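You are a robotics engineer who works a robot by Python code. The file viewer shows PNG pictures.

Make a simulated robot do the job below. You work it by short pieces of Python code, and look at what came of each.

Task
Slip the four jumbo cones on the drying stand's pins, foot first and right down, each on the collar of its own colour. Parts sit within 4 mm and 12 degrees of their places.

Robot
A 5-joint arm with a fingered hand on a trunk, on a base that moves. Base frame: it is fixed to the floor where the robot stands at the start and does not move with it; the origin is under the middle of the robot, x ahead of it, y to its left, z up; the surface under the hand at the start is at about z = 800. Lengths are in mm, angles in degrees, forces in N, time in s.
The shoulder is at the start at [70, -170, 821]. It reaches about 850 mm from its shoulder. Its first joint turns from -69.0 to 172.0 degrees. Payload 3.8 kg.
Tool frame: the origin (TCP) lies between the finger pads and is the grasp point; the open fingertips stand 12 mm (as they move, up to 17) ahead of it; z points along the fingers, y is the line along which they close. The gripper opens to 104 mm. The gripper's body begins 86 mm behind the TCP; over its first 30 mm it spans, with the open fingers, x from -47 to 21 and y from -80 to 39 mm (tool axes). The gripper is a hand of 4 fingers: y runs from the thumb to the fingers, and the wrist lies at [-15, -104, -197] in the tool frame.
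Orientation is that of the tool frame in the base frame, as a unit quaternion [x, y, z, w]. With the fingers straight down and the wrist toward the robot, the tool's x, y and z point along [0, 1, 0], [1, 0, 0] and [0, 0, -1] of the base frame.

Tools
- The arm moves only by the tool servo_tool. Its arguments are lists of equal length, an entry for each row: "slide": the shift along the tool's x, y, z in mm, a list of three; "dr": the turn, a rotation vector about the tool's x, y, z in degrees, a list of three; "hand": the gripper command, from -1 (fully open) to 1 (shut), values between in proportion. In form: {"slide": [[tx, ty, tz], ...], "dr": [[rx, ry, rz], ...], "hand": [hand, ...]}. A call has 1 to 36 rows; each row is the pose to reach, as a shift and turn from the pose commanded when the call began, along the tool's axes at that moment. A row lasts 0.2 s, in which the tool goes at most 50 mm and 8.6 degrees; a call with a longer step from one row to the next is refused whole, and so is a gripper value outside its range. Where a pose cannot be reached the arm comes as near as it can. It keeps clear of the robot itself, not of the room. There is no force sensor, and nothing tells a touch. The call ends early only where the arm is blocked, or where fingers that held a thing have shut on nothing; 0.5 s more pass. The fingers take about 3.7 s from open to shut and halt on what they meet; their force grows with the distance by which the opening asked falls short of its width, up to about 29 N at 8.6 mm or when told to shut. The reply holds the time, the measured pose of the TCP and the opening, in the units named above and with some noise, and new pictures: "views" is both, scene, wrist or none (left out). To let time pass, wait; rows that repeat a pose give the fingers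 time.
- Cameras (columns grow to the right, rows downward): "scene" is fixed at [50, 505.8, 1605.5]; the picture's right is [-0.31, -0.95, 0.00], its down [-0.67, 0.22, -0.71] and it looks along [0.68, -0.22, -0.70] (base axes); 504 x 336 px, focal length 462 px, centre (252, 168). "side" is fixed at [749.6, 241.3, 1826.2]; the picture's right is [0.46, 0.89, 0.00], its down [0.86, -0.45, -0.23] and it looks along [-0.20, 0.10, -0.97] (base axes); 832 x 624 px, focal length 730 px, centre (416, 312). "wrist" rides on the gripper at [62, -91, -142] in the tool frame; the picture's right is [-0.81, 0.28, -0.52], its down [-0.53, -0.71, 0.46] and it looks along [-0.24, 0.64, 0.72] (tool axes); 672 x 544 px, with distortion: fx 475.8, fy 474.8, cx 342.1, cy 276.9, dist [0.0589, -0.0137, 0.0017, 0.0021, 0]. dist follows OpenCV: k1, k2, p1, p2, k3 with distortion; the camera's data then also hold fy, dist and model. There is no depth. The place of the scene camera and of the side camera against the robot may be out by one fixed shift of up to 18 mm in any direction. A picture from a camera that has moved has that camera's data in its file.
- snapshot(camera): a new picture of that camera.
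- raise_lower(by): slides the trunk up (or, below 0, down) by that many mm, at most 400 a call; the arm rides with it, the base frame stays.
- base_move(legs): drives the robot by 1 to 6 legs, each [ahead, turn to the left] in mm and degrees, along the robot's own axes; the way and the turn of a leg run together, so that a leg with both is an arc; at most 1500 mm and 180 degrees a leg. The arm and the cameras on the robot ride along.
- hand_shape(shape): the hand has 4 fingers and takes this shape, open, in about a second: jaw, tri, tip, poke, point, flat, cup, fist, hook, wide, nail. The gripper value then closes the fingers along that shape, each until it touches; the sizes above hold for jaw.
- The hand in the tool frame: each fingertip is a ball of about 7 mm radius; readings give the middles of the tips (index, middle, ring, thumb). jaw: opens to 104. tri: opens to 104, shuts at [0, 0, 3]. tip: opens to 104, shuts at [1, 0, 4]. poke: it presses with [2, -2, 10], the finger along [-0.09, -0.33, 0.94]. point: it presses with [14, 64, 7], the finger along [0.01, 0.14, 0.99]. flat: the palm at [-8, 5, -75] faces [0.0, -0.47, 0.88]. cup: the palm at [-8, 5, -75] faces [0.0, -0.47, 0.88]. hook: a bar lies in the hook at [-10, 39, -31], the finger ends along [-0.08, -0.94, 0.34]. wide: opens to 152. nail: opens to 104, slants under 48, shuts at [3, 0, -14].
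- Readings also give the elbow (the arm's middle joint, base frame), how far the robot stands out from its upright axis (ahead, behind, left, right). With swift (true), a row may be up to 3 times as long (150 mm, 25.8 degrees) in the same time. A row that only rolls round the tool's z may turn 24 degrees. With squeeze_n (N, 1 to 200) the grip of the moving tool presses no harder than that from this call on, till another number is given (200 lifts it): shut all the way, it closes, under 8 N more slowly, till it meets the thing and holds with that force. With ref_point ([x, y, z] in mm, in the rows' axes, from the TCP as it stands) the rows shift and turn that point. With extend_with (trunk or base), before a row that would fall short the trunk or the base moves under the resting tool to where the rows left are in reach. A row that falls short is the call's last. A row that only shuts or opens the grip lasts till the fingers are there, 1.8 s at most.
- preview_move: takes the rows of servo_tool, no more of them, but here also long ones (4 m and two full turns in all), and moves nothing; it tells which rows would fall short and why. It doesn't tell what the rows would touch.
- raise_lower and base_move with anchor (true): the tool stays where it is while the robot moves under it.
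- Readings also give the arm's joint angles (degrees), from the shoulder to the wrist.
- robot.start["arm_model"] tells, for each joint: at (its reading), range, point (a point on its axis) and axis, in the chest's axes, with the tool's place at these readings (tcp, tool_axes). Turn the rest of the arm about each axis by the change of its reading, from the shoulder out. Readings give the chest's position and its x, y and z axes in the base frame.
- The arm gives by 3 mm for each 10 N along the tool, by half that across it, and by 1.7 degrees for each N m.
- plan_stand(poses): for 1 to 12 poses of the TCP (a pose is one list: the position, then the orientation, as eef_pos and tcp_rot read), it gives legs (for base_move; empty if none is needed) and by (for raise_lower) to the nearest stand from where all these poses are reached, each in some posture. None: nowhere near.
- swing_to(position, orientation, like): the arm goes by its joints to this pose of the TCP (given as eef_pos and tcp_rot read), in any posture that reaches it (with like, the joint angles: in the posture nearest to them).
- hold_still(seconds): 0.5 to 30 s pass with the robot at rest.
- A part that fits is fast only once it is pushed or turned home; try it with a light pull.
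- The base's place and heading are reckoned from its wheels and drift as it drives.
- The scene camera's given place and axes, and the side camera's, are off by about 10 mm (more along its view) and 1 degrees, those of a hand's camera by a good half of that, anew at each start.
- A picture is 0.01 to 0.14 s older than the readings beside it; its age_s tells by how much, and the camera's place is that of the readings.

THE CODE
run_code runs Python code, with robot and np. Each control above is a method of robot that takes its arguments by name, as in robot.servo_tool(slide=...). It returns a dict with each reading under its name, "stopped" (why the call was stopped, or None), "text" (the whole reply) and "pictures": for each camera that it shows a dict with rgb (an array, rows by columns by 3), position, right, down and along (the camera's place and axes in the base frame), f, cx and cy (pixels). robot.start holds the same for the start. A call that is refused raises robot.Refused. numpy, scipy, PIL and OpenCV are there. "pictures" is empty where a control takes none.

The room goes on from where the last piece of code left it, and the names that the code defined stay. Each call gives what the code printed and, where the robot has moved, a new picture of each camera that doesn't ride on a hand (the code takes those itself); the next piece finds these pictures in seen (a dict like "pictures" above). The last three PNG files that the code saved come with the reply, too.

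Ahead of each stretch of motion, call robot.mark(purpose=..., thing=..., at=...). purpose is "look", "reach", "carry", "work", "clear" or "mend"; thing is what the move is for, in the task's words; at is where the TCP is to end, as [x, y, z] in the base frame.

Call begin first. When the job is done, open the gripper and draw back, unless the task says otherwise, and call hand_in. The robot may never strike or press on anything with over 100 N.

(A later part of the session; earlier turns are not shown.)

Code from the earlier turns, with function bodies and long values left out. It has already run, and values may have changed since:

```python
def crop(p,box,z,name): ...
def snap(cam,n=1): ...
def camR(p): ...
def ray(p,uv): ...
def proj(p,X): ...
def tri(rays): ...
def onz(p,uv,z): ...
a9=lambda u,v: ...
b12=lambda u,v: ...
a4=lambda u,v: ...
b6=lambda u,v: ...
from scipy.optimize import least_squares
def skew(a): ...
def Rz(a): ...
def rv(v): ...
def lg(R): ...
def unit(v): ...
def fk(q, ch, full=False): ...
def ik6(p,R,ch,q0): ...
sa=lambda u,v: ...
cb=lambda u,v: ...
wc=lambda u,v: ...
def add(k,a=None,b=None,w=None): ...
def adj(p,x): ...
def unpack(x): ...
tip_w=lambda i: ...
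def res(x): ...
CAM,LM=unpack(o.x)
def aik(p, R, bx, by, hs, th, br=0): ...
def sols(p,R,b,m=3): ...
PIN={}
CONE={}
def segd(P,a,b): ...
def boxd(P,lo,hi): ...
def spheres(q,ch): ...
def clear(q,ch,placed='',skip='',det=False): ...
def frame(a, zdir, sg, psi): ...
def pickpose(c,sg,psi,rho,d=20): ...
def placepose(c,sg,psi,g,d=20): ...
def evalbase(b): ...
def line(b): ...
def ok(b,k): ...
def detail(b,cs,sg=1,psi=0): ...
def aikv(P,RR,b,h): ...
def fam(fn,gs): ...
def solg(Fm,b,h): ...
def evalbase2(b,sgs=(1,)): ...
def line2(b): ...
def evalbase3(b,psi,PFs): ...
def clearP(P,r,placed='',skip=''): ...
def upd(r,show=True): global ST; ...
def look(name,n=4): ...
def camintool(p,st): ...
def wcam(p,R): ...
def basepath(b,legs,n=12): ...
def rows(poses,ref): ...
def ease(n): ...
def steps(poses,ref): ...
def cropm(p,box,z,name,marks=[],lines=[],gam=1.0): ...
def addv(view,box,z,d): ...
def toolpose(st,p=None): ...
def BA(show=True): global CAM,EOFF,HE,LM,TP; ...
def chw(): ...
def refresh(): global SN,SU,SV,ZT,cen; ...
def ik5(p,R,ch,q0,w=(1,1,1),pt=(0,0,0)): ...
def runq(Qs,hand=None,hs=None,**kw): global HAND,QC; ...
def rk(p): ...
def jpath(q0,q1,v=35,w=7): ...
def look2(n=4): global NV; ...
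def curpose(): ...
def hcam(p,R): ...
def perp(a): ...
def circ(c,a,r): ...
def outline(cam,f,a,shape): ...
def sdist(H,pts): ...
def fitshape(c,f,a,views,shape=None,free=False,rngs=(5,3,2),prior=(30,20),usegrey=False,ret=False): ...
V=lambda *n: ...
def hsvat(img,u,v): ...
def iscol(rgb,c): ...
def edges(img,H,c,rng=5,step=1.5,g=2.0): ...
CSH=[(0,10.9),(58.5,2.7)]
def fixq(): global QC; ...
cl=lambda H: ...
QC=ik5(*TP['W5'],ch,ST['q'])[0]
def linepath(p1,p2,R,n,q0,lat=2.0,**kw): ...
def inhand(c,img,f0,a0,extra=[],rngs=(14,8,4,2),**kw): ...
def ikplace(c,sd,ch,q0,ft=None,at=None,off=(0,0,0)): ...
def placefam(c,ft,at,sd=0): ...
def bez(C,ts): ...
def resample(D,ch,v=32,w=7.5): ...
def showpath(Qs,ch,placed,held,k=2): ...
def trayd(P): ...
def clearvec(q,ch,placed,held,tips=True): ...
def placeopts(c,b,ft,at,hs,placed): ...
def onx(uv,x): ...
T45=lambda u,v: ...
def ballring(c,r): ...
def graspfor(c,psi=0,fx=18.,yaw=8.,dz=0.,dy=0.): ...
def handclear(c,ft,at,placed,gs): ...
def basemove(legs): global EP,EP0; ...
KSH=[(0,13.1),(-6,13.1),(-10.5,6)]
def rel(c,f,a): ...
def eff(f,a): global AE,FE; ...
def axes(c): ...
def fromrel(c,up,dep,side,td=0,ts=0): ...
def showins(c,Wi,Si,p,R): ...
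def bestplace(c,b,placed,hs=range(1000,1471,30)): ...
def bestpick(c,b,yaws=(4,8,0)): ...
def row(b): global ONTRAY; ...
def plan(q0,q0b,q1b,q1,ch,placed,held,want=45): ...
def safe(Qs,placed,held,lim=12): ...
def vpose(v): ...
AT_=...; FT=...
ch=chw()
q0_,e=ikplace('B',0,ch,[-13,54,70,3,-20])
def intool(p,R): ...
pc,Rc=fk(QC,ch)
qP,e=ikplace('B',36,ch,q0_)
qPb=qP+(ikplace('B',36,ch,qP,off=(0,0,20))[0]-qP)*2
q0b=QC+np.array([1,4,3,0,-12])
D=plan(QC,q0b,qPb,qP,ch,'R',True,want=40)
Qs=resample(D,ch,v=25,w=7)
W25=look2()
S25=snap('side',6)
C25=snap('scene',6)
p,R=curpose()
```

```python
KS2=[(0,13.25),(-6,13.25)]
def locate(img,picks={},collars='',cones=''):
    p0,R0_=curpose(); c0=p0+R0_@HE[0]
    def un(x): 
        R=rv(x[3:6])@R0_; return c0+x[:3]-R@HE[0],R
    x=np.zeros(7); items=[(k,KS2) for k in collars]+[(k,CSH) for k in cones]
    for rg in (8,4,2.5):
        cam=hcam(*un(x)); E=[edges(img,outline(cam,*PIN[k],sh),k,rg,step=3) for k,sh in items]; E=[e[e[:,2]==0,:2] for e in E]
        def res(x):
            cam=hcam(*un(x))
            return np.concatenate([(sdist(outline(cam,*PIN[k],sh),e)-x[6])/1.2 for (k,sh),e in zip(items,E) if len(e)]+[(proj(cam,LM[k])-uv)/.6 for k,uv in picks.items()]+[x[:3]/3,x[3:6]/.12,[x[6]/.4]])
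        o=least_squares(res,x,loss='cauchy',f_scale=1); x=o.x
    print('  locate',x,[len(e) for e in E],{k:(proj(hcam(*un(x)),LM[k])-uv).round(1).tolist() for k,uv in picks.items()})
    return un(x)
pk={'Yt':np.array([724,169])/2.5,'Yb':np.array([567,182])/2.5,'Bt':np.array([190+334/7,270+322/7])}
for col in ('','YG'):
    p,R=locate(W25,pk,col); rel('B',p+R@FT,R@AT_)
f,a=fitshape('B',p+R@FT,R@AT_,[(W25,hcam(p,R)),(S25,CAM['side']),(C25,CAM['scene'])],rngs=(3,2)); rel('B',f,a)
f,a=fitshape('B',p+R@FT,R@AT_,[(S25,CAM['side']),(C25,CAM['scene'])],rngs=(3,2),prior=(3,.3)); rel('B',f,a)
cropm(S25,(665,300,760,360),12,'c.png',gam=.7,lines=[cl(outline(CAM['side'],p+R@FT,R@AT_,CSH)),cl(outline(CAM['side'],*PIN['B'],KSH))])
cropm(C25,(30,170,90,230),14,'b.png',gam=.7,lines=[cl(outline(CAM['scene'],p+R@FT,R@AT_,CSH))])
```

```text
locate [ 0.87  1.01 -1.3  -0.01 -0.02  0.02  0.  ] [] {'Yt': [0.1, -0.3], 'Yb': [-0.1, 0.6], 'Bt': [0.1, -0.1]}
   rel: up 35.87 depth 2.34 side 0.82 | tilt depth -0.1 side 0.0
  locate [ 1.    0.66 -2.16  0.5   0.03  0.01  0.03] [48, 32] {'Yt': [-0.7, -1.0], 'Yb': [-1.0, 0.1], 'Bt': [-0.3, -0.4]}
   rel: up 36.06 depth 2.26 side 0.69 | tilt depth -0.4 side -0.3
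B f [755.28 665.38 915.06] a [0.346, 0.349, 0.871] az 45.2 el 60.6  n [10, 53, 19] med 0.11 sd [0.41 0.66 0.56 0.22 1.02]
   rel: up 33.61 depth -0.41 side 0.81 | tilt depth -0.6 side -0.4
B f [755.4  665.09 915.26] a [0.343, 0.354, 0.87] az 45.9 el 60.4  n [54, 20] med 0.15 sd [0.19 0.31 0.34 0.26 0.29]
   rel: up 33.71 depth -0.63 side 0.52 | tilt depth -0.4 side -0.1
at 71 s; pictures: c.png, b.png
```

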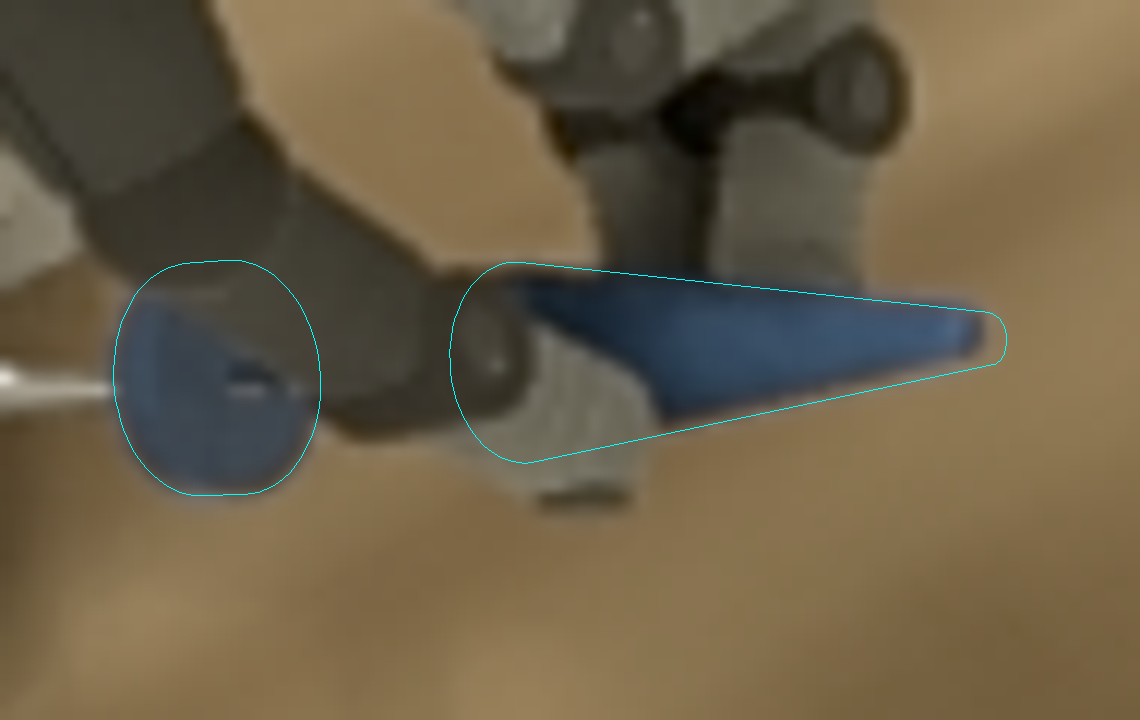

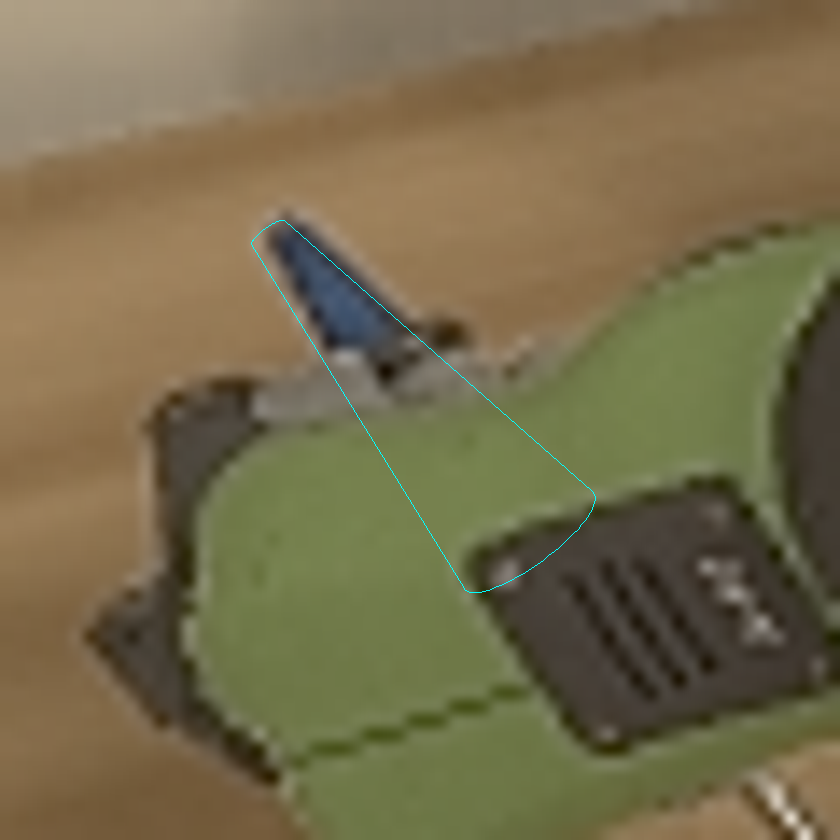

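```python
p,R=locate(W25,pk,''); f,a=fromrel('B',35.7,1.4,.75,-1.8,-.2); FT,AT_=R.T@(f-p),R.T@a; print(FT,AT_); eff(f,a); ch=chw()
Qs=[ikplace('B',s_,ch,QC,FE,AE)[0] for s_ in (33,28,23,19.5,18)]; Qs[0]=(QC+Qs[1])/2; print(Qs[0]-QC,Qs[-1])
runq(Qs)
W26=look2(); S26=snap('side',6); C26=snap('scene',6); p,R=curpose(); rel('B',p+R@FT,R@AT_); showins('B',W26,S26,p,R)
f,a=fitshape('B',p+R@FT,R@AT_,[(S26,CAM['side']),(C26,CAM['scene'])],rngs=(3,2),prior=(3,.3)); rel('B',f,a)
cropm(S26,(665,300,760,360),12,'c.png',gam=.7,lines=[cl(outline(CAM['side'],*fromrel('B',18,0,0),CSH)),cl(outline(CAM['side'],*PIN['B'],KSH))])
```

```text
locate [ 0.87  1.01 -1.3  -0.01 -0.02  0.02  0.  ] [] {'Yt': [0.1, -0.3], 'Yb': [-0.1, 0.6], 'Bt': [0.1, -0.1]}
[18.43 -3.48  2.44] [-1.    0.09  0.04]
[ 0.55 -0.8   1.03 -3.74 -1.14] [-11.07  54.55  75.79 -11.83 -21.15]
t 72.4 stop None p [747.9 672.6 917.7] q [-11.   54.4  76.1 -12.5 -21.6] ch [  30.4   339.7  1336.4    77.78] w 12.4 fk-p [ 0.32 -1.39  1.95] [-0.    0.11  0.01]
  dq [ 0.07 -0.15  0.31 -0.67 -0.45] dp [-0.91  0.21 -0.17] ['fingertips: [[8.3, 12.7, 3.5], [-8.1, 11.9, 4.4], [-24.6, -7.1, -59.1], [-0.3, -16.1, 2.8]]']
W26
   rel: up 17.05 depth -2.43 side 0.17 | tilt depth 0.2 side 0.3
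B f [750.44 658.67 900.57] a [0.338, 0.369, 0.866] az 47.5 el 60.0  n [45, 20] med 0.18 sd [0.23 0.41 0.36 0.41 0.33]
   rel: up 16.96 depth -0.30 side -0.37 | tilt depth 0.0 side 0.7
at 72 s; pictures: scene, side, a.png, b.png, c.png
```

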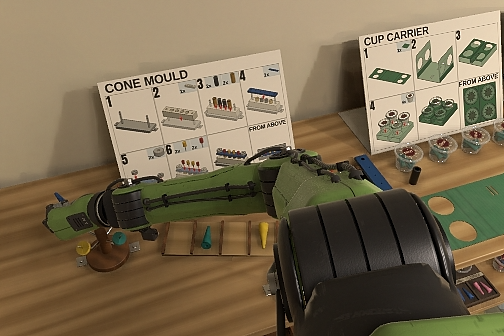

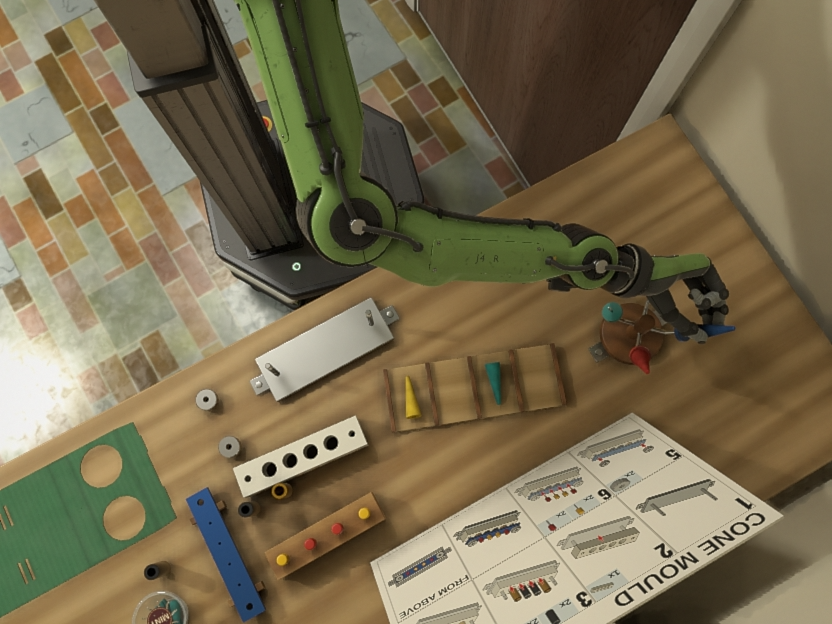

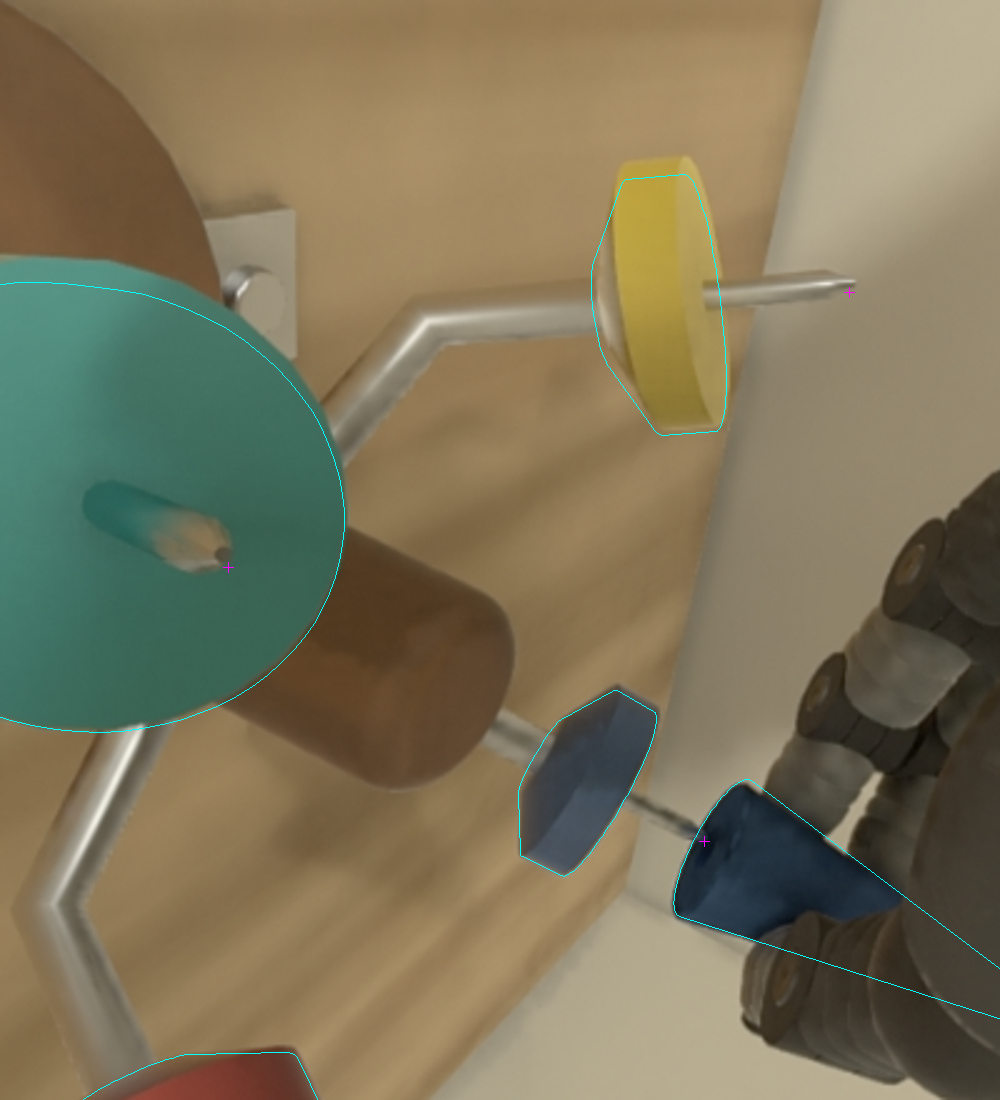

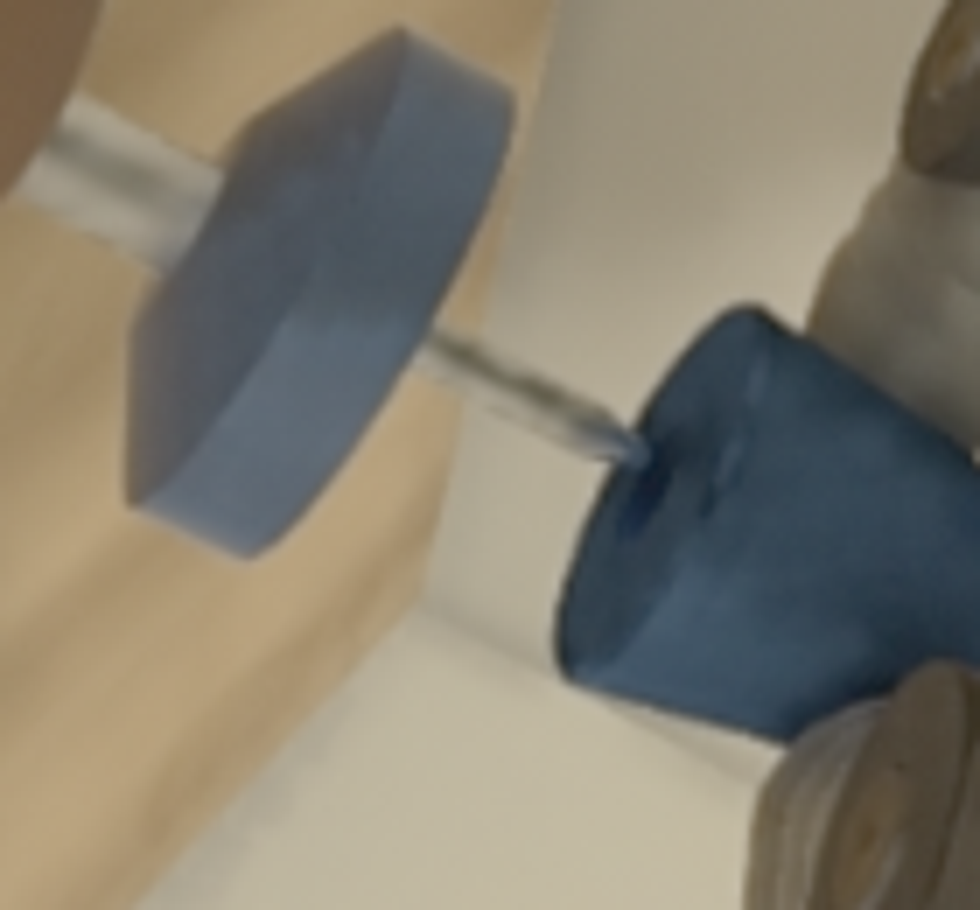

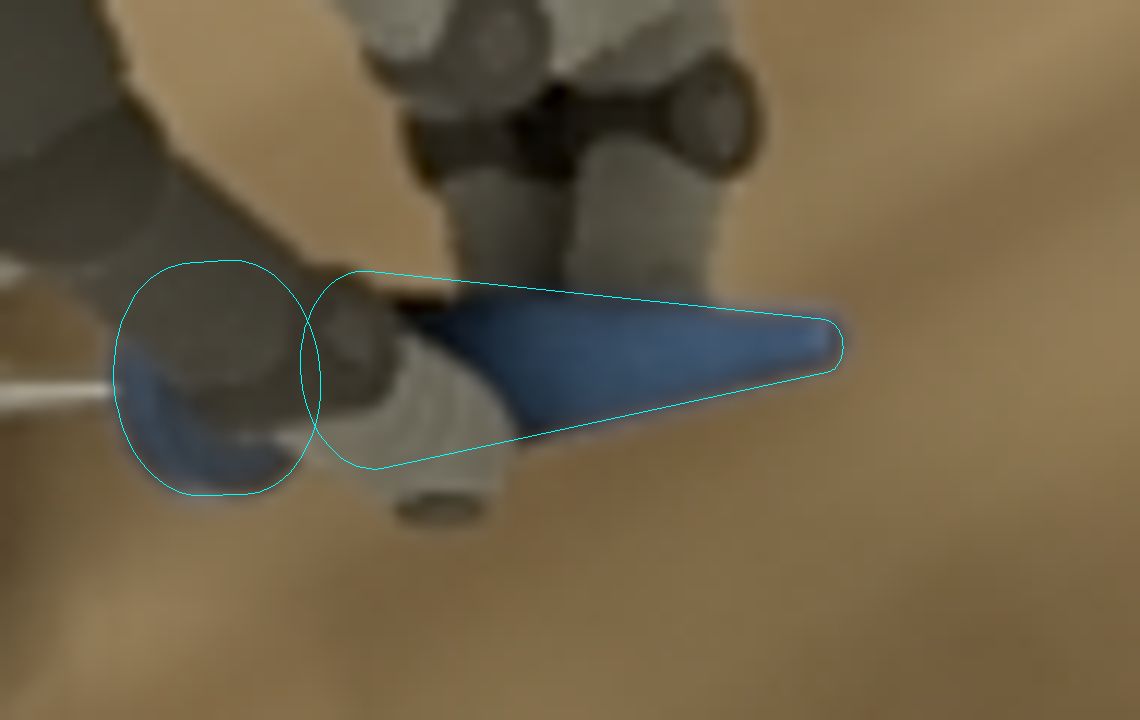

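```python
pk={'Yt':np.array([857,284])/2.5,'Yb':np.array([708,295])/2.5,'Gt':np.array([222,556])/2.5,'Gb':np.array([107,504])/2.5,'Bt':np.array([190+655/7,270+460/7])}
p,R=locate(W26,pk,''); rel('B',p+R@FT,R@AT_)
b_,ax,e1,e2=axes('B'); dep=float(np.clip(0.6*((p+R@FT-b_)@e1),-.8,.8))
f,a=fromrel('B',17.2,dep,-.3,0,.4); eff(f,a); ch=chw()
Qs=[ikplace('B',s_,ch,QC,FE,AE)[0] for s_ in (15.5,13.5,11.5,9,6.5,4,1.5,0)]
intool(*fk(Qs[-1],ch)); print(Qs[0]-QC,Qs[-1])
assert abs((p+R@FT-b_)@e1)<2
runq(Qs)
W27=look2(); S27=snap('side',6); C27=snap('scene',6); p,R=curpose(); rel('B',p+R@FT,R@AT_); showins('B',W27,S27,p,R)
f,a=fitshape('B',*PIN['B'],[(S27,CAM['side']),(C27,CAM['scene'])],rngs=(3,2),prior=(3,.3)); rel('B',f,a)
cropm(S27,(665,300,760,360),12,'c.png',gam=.7,lines=[cl(outline(CAM['side'],*PIN['B'],CSH)),cl(outline(CAM['side'],*PIN['B'],KSH))])
```

```text
locate [ 1.83  1.22 -0.86 -0.01  0.   -0.01  0.  ] [] {'Yt': [0.0, -1.4], 'Yb': [0.1, 0.1], 'Gt': [-0.1, -1.9], 'Gb': [2.6, 0.3], 'Bt': [-0.3, 0.0]}
   rel: up 17.36 depth -0.14 side -0.36 | tilt depth 0.2 side 0.3
Yt [ 33.  27. -67.]  Gt [ 55. -50. -88.]  Bt [ 4. -0.  4.]  post [ 44. -23. -34.]  Rcone [  -9. -101.  -21.]  Bcone [-38.   4.   6.]  Gcone [  31.  -64. -119.]  
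[-0.17 -0.01 -0.27  0.77  0.48] [-12.46  53.97  73.37  -5.64 -20.56]
t 74.5 stop None p [742.5 666.1 904. ] q [-12.6  54.1  73.9  -6.2 -20.4] ch [  30.5   339.5  1336.4    77.78] w 13.4 fk-p [-0.26 -1.05  2.11] [-0.02 -0.02  0.04]
  dq [-0.14  0.13  0.53 -0.56  0.16] dp [-1.09  0.56  1.14] ['fingertips: [[8.3, 12.7, 3.5], [-8.7, 12.0, 3.3], [-24.6, -7.1, -59.1], [0.1, -15.9, 2.6]]']
W27
   rel: up 0.97 depth -2.80 side 0.45 | tilt depth 0.2 side -0.5
B f [743.77 652.78 885.37] a [0.369, 0.345, 0.863] az 43.1 el 59.7  n [54, 19] med 0.12 sd [0.27 0.47 0.4  0.37 0.52]
   rel: up -0.63 depth -0.36 side 0.39 | tilt depth 0.2 side -1.6
at 74 s; pictures: scene, side, a.png, b.png, c.png
```

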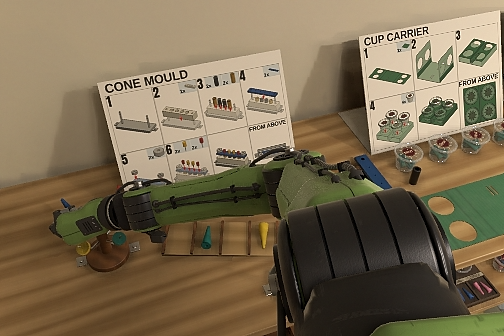

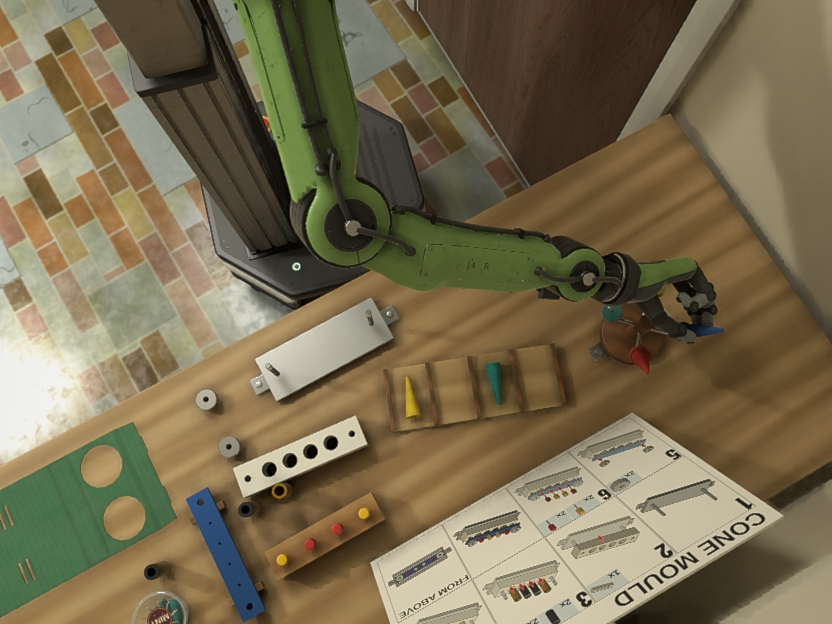

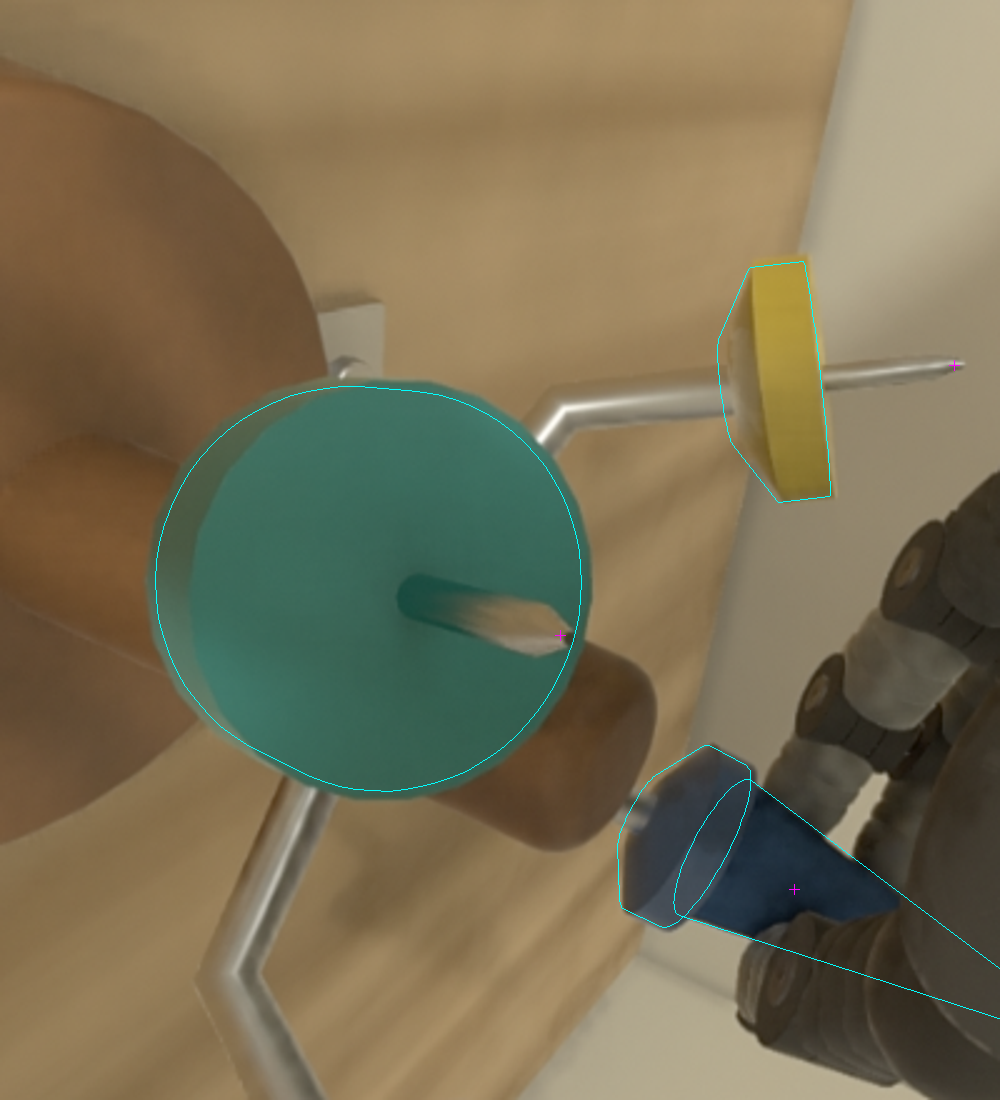

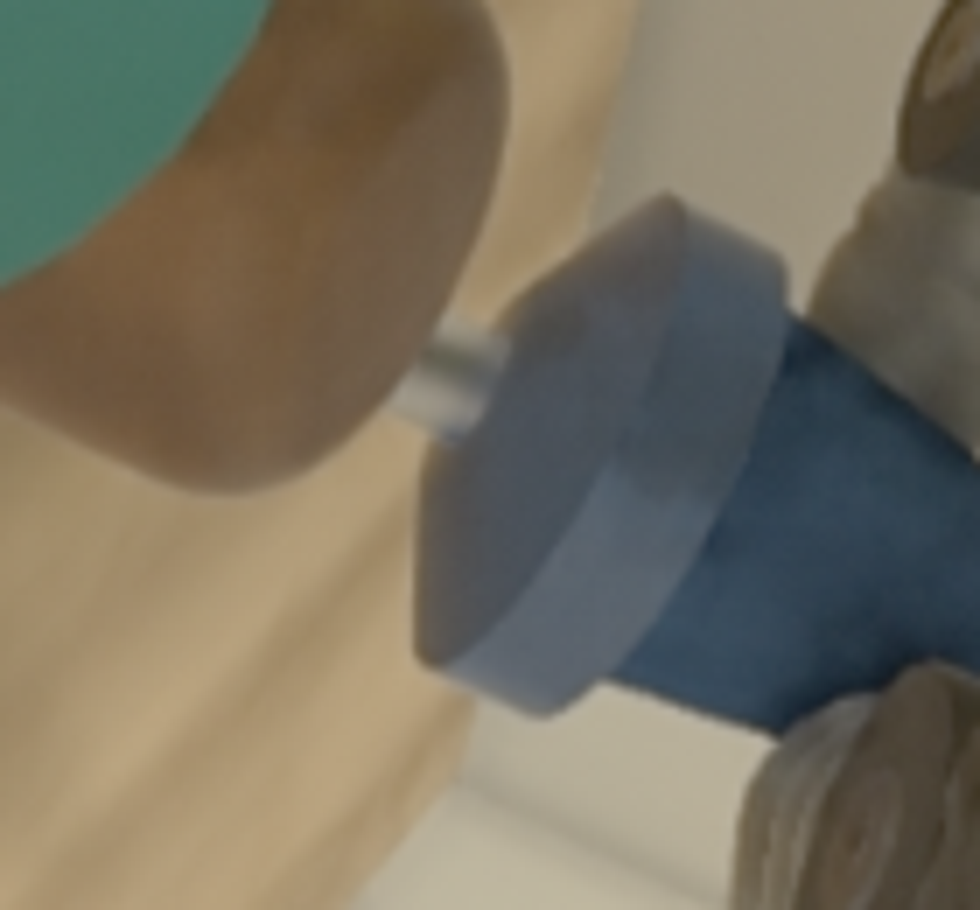

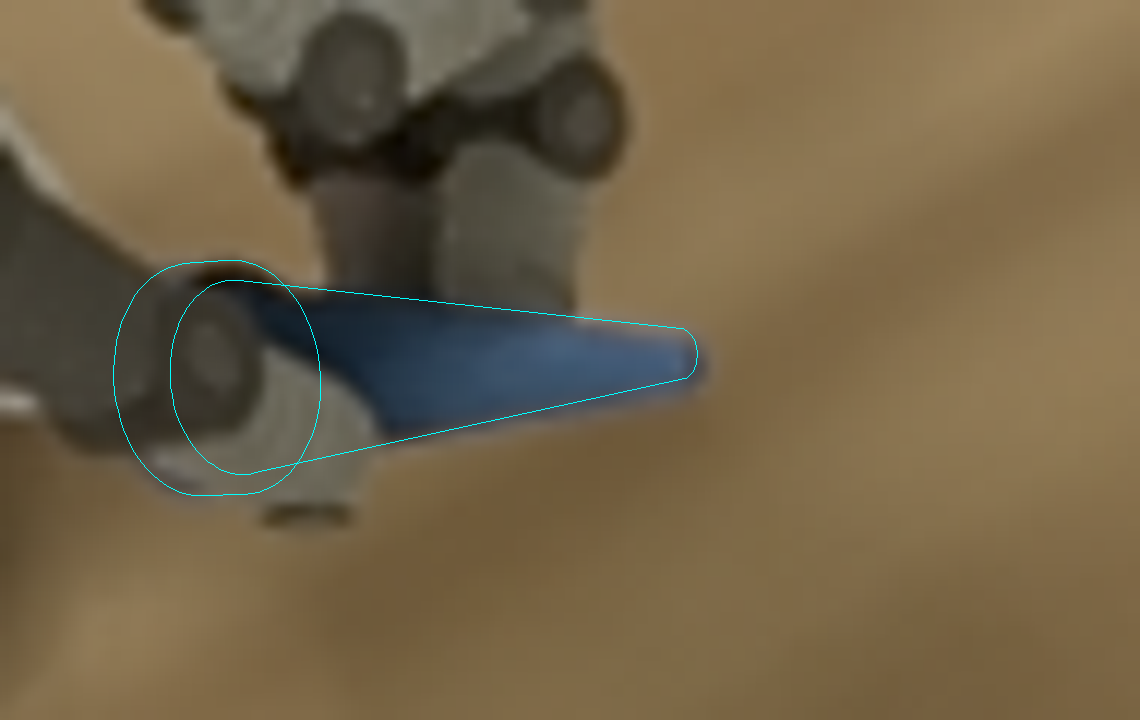

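```python
ch=chw(); Qs=[QC]
for s_ in (4,14,28,44,60,70): Qs.append(ikplace('B',s_,ch,Qs[-1],FE,AE)[0])
cs=[{k:round(v) for k,v in clearvec(q,ch,'R',False,False).items() if v<45} for q in Qs]; print(Qs[-1],cs,steps([fk(q,ch) for q in Qs],fk(QC,ch)))
assert all(c_.get('R',99)>18 and c_.get('Y',99)>9 for c_ in cs)
robot.mark(purpose='clear',thing='blue cone',at=rk(fk(Qs[-1],ch)[0]))
runq(Qs,hand=0.35)
W28=look2(); S28=snap('side',6); C28=snap('scene',6); p,R=curpose(); cam=hcam(p,R)
f,a=fitshape('B',*PIN['B'],[(W28,cam),(S28,CAM['side']),(C28,CAM['scene'])],rngs=(6,3,2),usegrey=False); rel('B',f,a)
cropm(W28,(0,0,672,544),2,'a.png',gam=.7)
```

```text
[ -2.33  53.15  79.74 -30.85 -26.78] [{'post': 25, 'Y': 16, 'G': 31, 'R': 30, 'B': 18}, {'post': 29, 'Y': 20, 'G': 35, 'R': 33, 'B': 20}, {'post': 38, 'Y': 28, 'G': 44, 'R': 40, 'B': 25}, {'Y': 40, 'B': 34}, {}, {}, {}] (np.float64(16.002595630430978), np.float64(3.6400543160681624))
t 77.2 stop None p [765.6 692.8 962.3] q [ -2.2  53.   79.8 -30.8 -27.1] ch [  30.4   339.6  1336.4    77.78] w 33.9 fk-p [ 0.4  -0.22  3.19] [ 0.13 -0.01  0.11]
  dq [ 0.13 -0.15  0.06  0.05 -0.32] dp [-0.99  1.43  0.24] ['fingertips: [[9.7, 24.6, 4.1], [-9.3, 24.2, 3.9], [-25.3, -7.5, -57.1], [0.1, -25.1, 2.7]]']
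W28
B f [744.   652.99 886.04] a [0.353, 0.364, 0.862] az 45.9 el 59.5  n [236, 58, 8] med 0.05 sd [0.14 0.1  0.09 0.07 0.35]
   rel: up 0.10 depth -0.50 side 0.26 | tilt depth 0.5 side -0.1
at 77 s; pictures: scene, side, a.png
```

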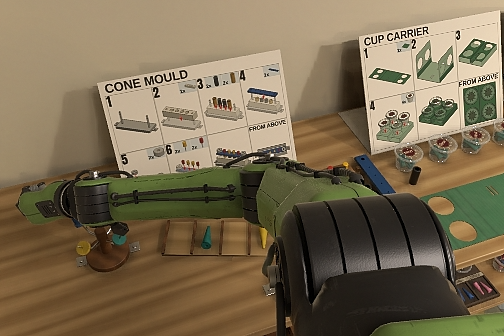

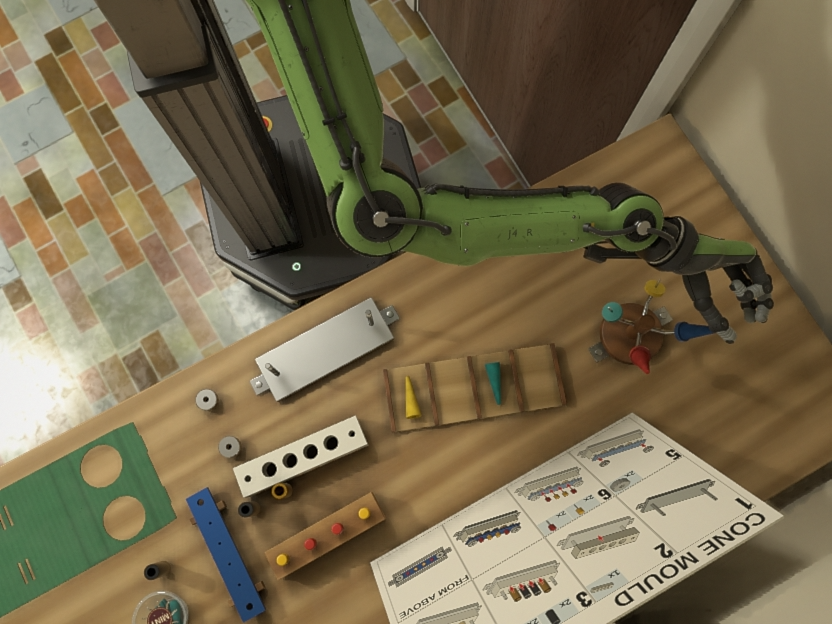

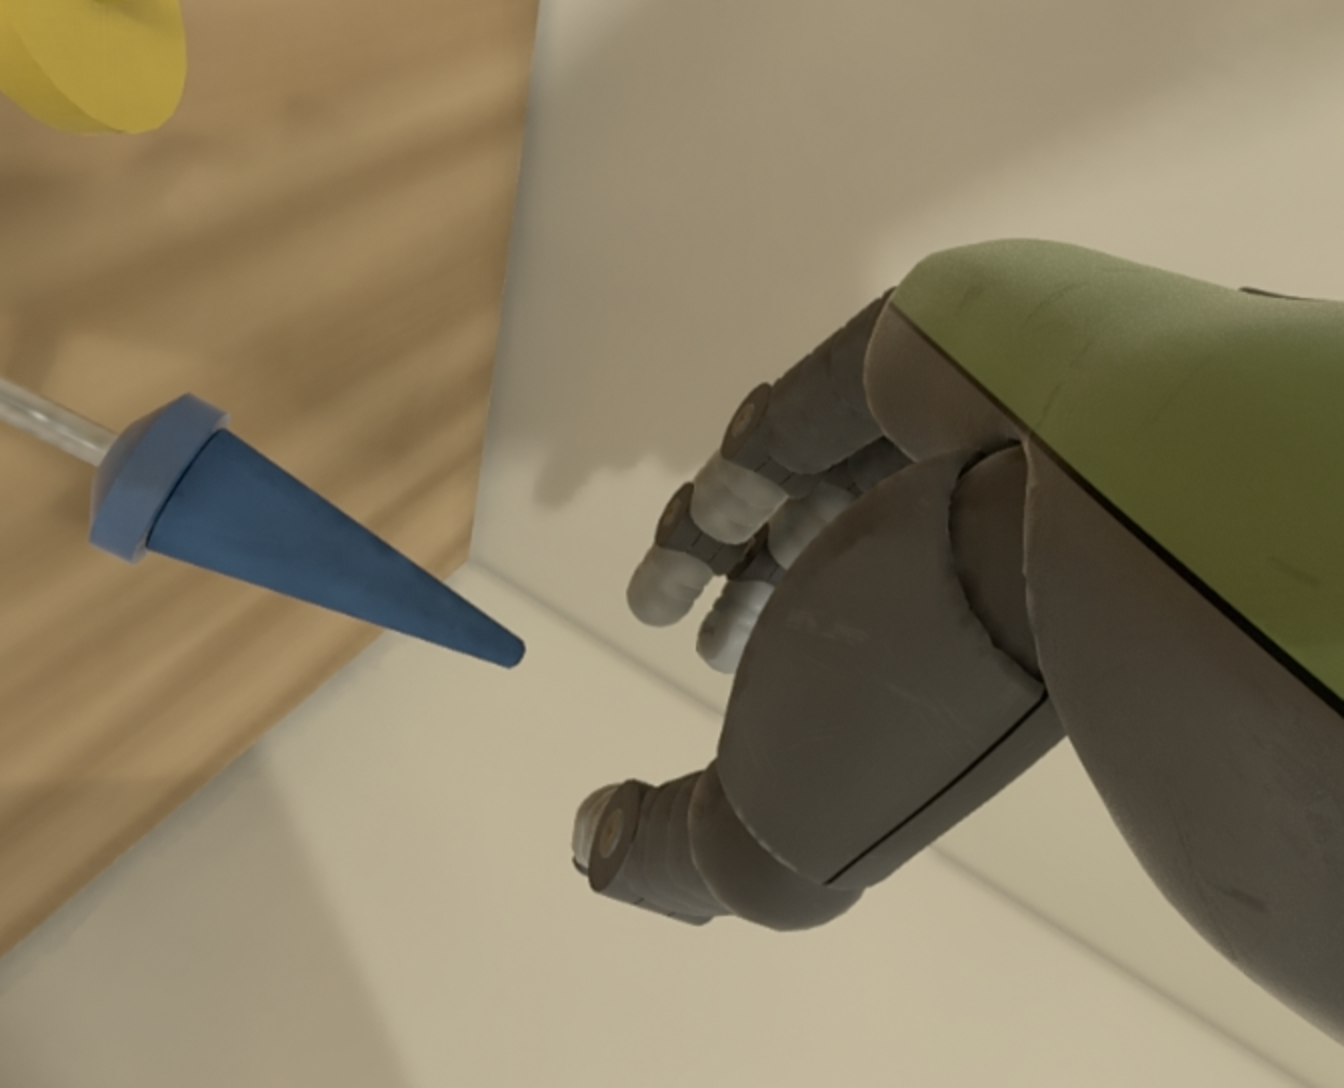

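```python
CONE['G']=(np.array([654.8,413.6,817.2]),unit([.937,-.322,-.139]))
ch=chw(); pG,RGp=graspfor('G',0,yaw=7.5,dy=-1.2); print(ik5(pG,RGp,ch,[-51,68,64,24,84]))
qH=ik5(pG+[0,0,24],RGp,ch,[-51,68,64,24,84])[0]; qHb=qH+(ik5(pG+[0,0,44],RGp,ch,qH)[0]-qH)*2.5
pc,Rc=fk(QC,ch); q0b=QC+(ik5(pc+[-5,0,15],Rc,ch,QC)[0]-QC)*3
D=plan(QC,q0b,qHb,qH,ch,'RB',False,want=42); Qs=resample(D,ch,v=32); showpath(Qs,ch,'RB',False)
assert safe(Qs,'RB',False,lim=5)
robot.mark(purpose='reach',thing='green cone',at=rk(pG))
runq(Qs,hand=[0.35]*4+[0.55]*(len(Qs)-4))
W29=look2(); p,R=curpose(); f_,a_=inhand('G',W29,R.T@(CONE['G'][0]-p),R.T@CONE['G'][1],rngs=(8,4,2)); print(p-pG)
cam=hcam(p,R); cropm(W29,(0,0,672,544),2,'b.png',marks=[proj(cam,LM[k]) for k in LM if LM[k][1]>350],gam=.7)
```

```text
(array([-51.57,  68.34,  63.88,  23.96,  84.23]), array([ 0.,  0., -0.]), array([ 0.08,  0.07, -0.04]))
22 rows
0 [ -4.  55.  81. -31. -24.] [770. 685. 974.] {'B': 19}
2 [ -9.  62.  81. -18. -11.] [773. 689. 993.] {'B': 38}
4 [-15.  68.  77.  -0.   3.] [766. 690. 999.] {'B': 43}
6 [-21.  73.  73.  17.  17.] [749. 678. 998.] {'B': 41}
8 [-27.  77.  67.  33.  29.] [730. 650. 990.] {'B': 45}
10 [-33.  79.  62.  44.  42.] [713. 608. 976.] {'R': 47}
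12 [-39.  80.  59.  50.  54.] [701. 561. 954.] {'G': 43, 'R': 44}
14 [-44.  79.  57.  51.  65.] [693. 516. 928.] {'G': 40, 'R': 39}
16 [-49.  78.  57.  48.  75.] [686. 474. 902.] {}
18 [-53.  77.  58.  42.  85.] [679. 434. 874.] {'table': 54, 'tray': 33}
20 [-55.  74.  61.  34.  90.] [673. 410. 848.] {'table': 28, 'tray': 4}
21 [-55.  73.  62.  32.  90.] [673. 408. 842.] {'table': 22, 'tray': -1}
every row is in reach [19, 29, 38, 42, 43, 42, 41, 41, 45, 55, 47, 40, 43, 39, 39, 45, 59, 51, 33, 17, 4, -1]
Traceback (most recent call last):
  File "code70", line 7, in <module>
    assert safe(Qs,'RB',False,lim=5)
           ~~~~^^^^^^^^^^^^^^^^^^^^^
AssertionError
at 77 s; pictures: scene, side
```

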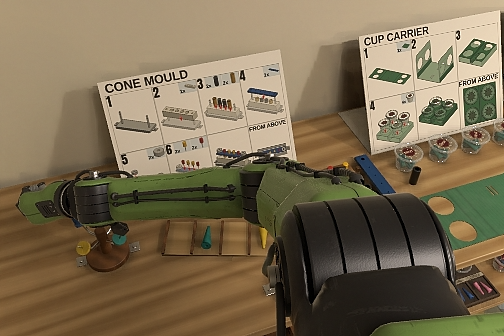

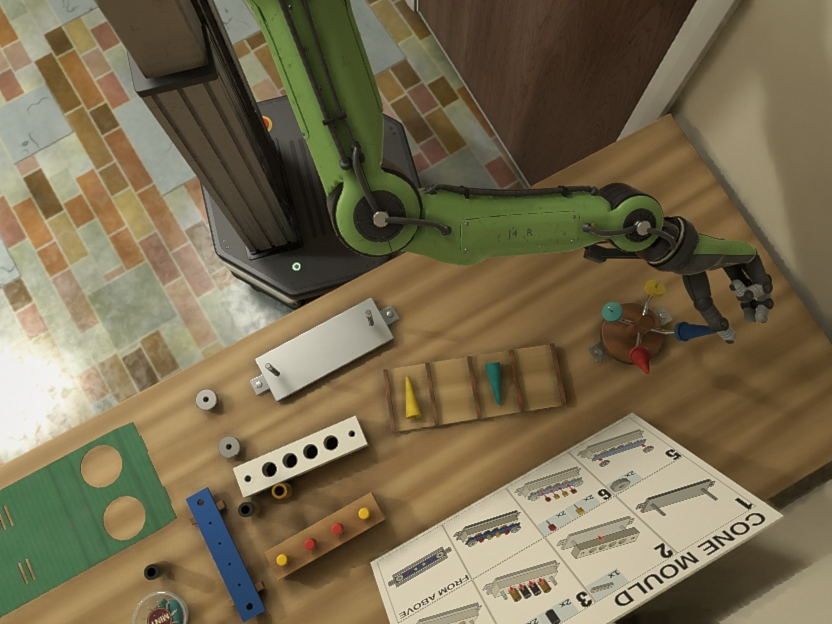

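```python
robot.mark(purpose='reach',thing='green cone',at=rk(pG))
runq(Qs,hand=[0.35]*4+[0.55]*(len(Qs)-4))
W29=look2(); p,R=curpose(); f_,a_=inhand('G',W29,R.T@(CONE['G'][0]-p),R.T@CONE['G'][1],rngs=(8,4,2)); print(p-pG)
cam=hcam(p,R); cropm(W29,(0,0,672,544),2,'b.png',marks=[proj(cam,LM[k]) for k in LM if LM[k][1]>350],gam=.7)
```

```text
t 82.0 stop None p [669.9 414.5 840.4] q [-55.6  73.7  62.1  31.6  90.3] ch [  30.    340.1  1335.2    77.78] w 24.4 fk-p [ 0.02 -0.5   1.19] [-0.05 -0.07 -0.12]
  dq [-0.31  0.32  0.13 -0.15  0.35] dp [ 0.22 -0.33 -0.65] ['fingertips: [[8.9, 18.9, 4.4], [-9.2, 19.1, 4.1], [-24.6, -6.7, -55.2], [0.0, -19.1, 3.0]]']
W29
G f [654.43 413.62 816.35] a [0.941, -0.306, -0.146] az -18.0 el -8.4  n [107] med 0.07 sd [0.14 0.12 0.35 0.33 0.59]
  in tool f [12.67 -0.84 28.12] a [-0.992, 0.103, -0.074] psi 4.3 yaw 5.9
   tip 0 along 7.5 radial [  3.71  18.96 -23.16] gap 20.3
   tip 1 along 25.5 radial [  3.46  17.31 -22.12] gap 21.0
   tip 3 along 12.6 radial [ -0.21 -19.55 -24.19] gap 22.0
[-0.29 -0.05 22.74]
at 82 s; pictures: scene, side, a.png, b.png
```

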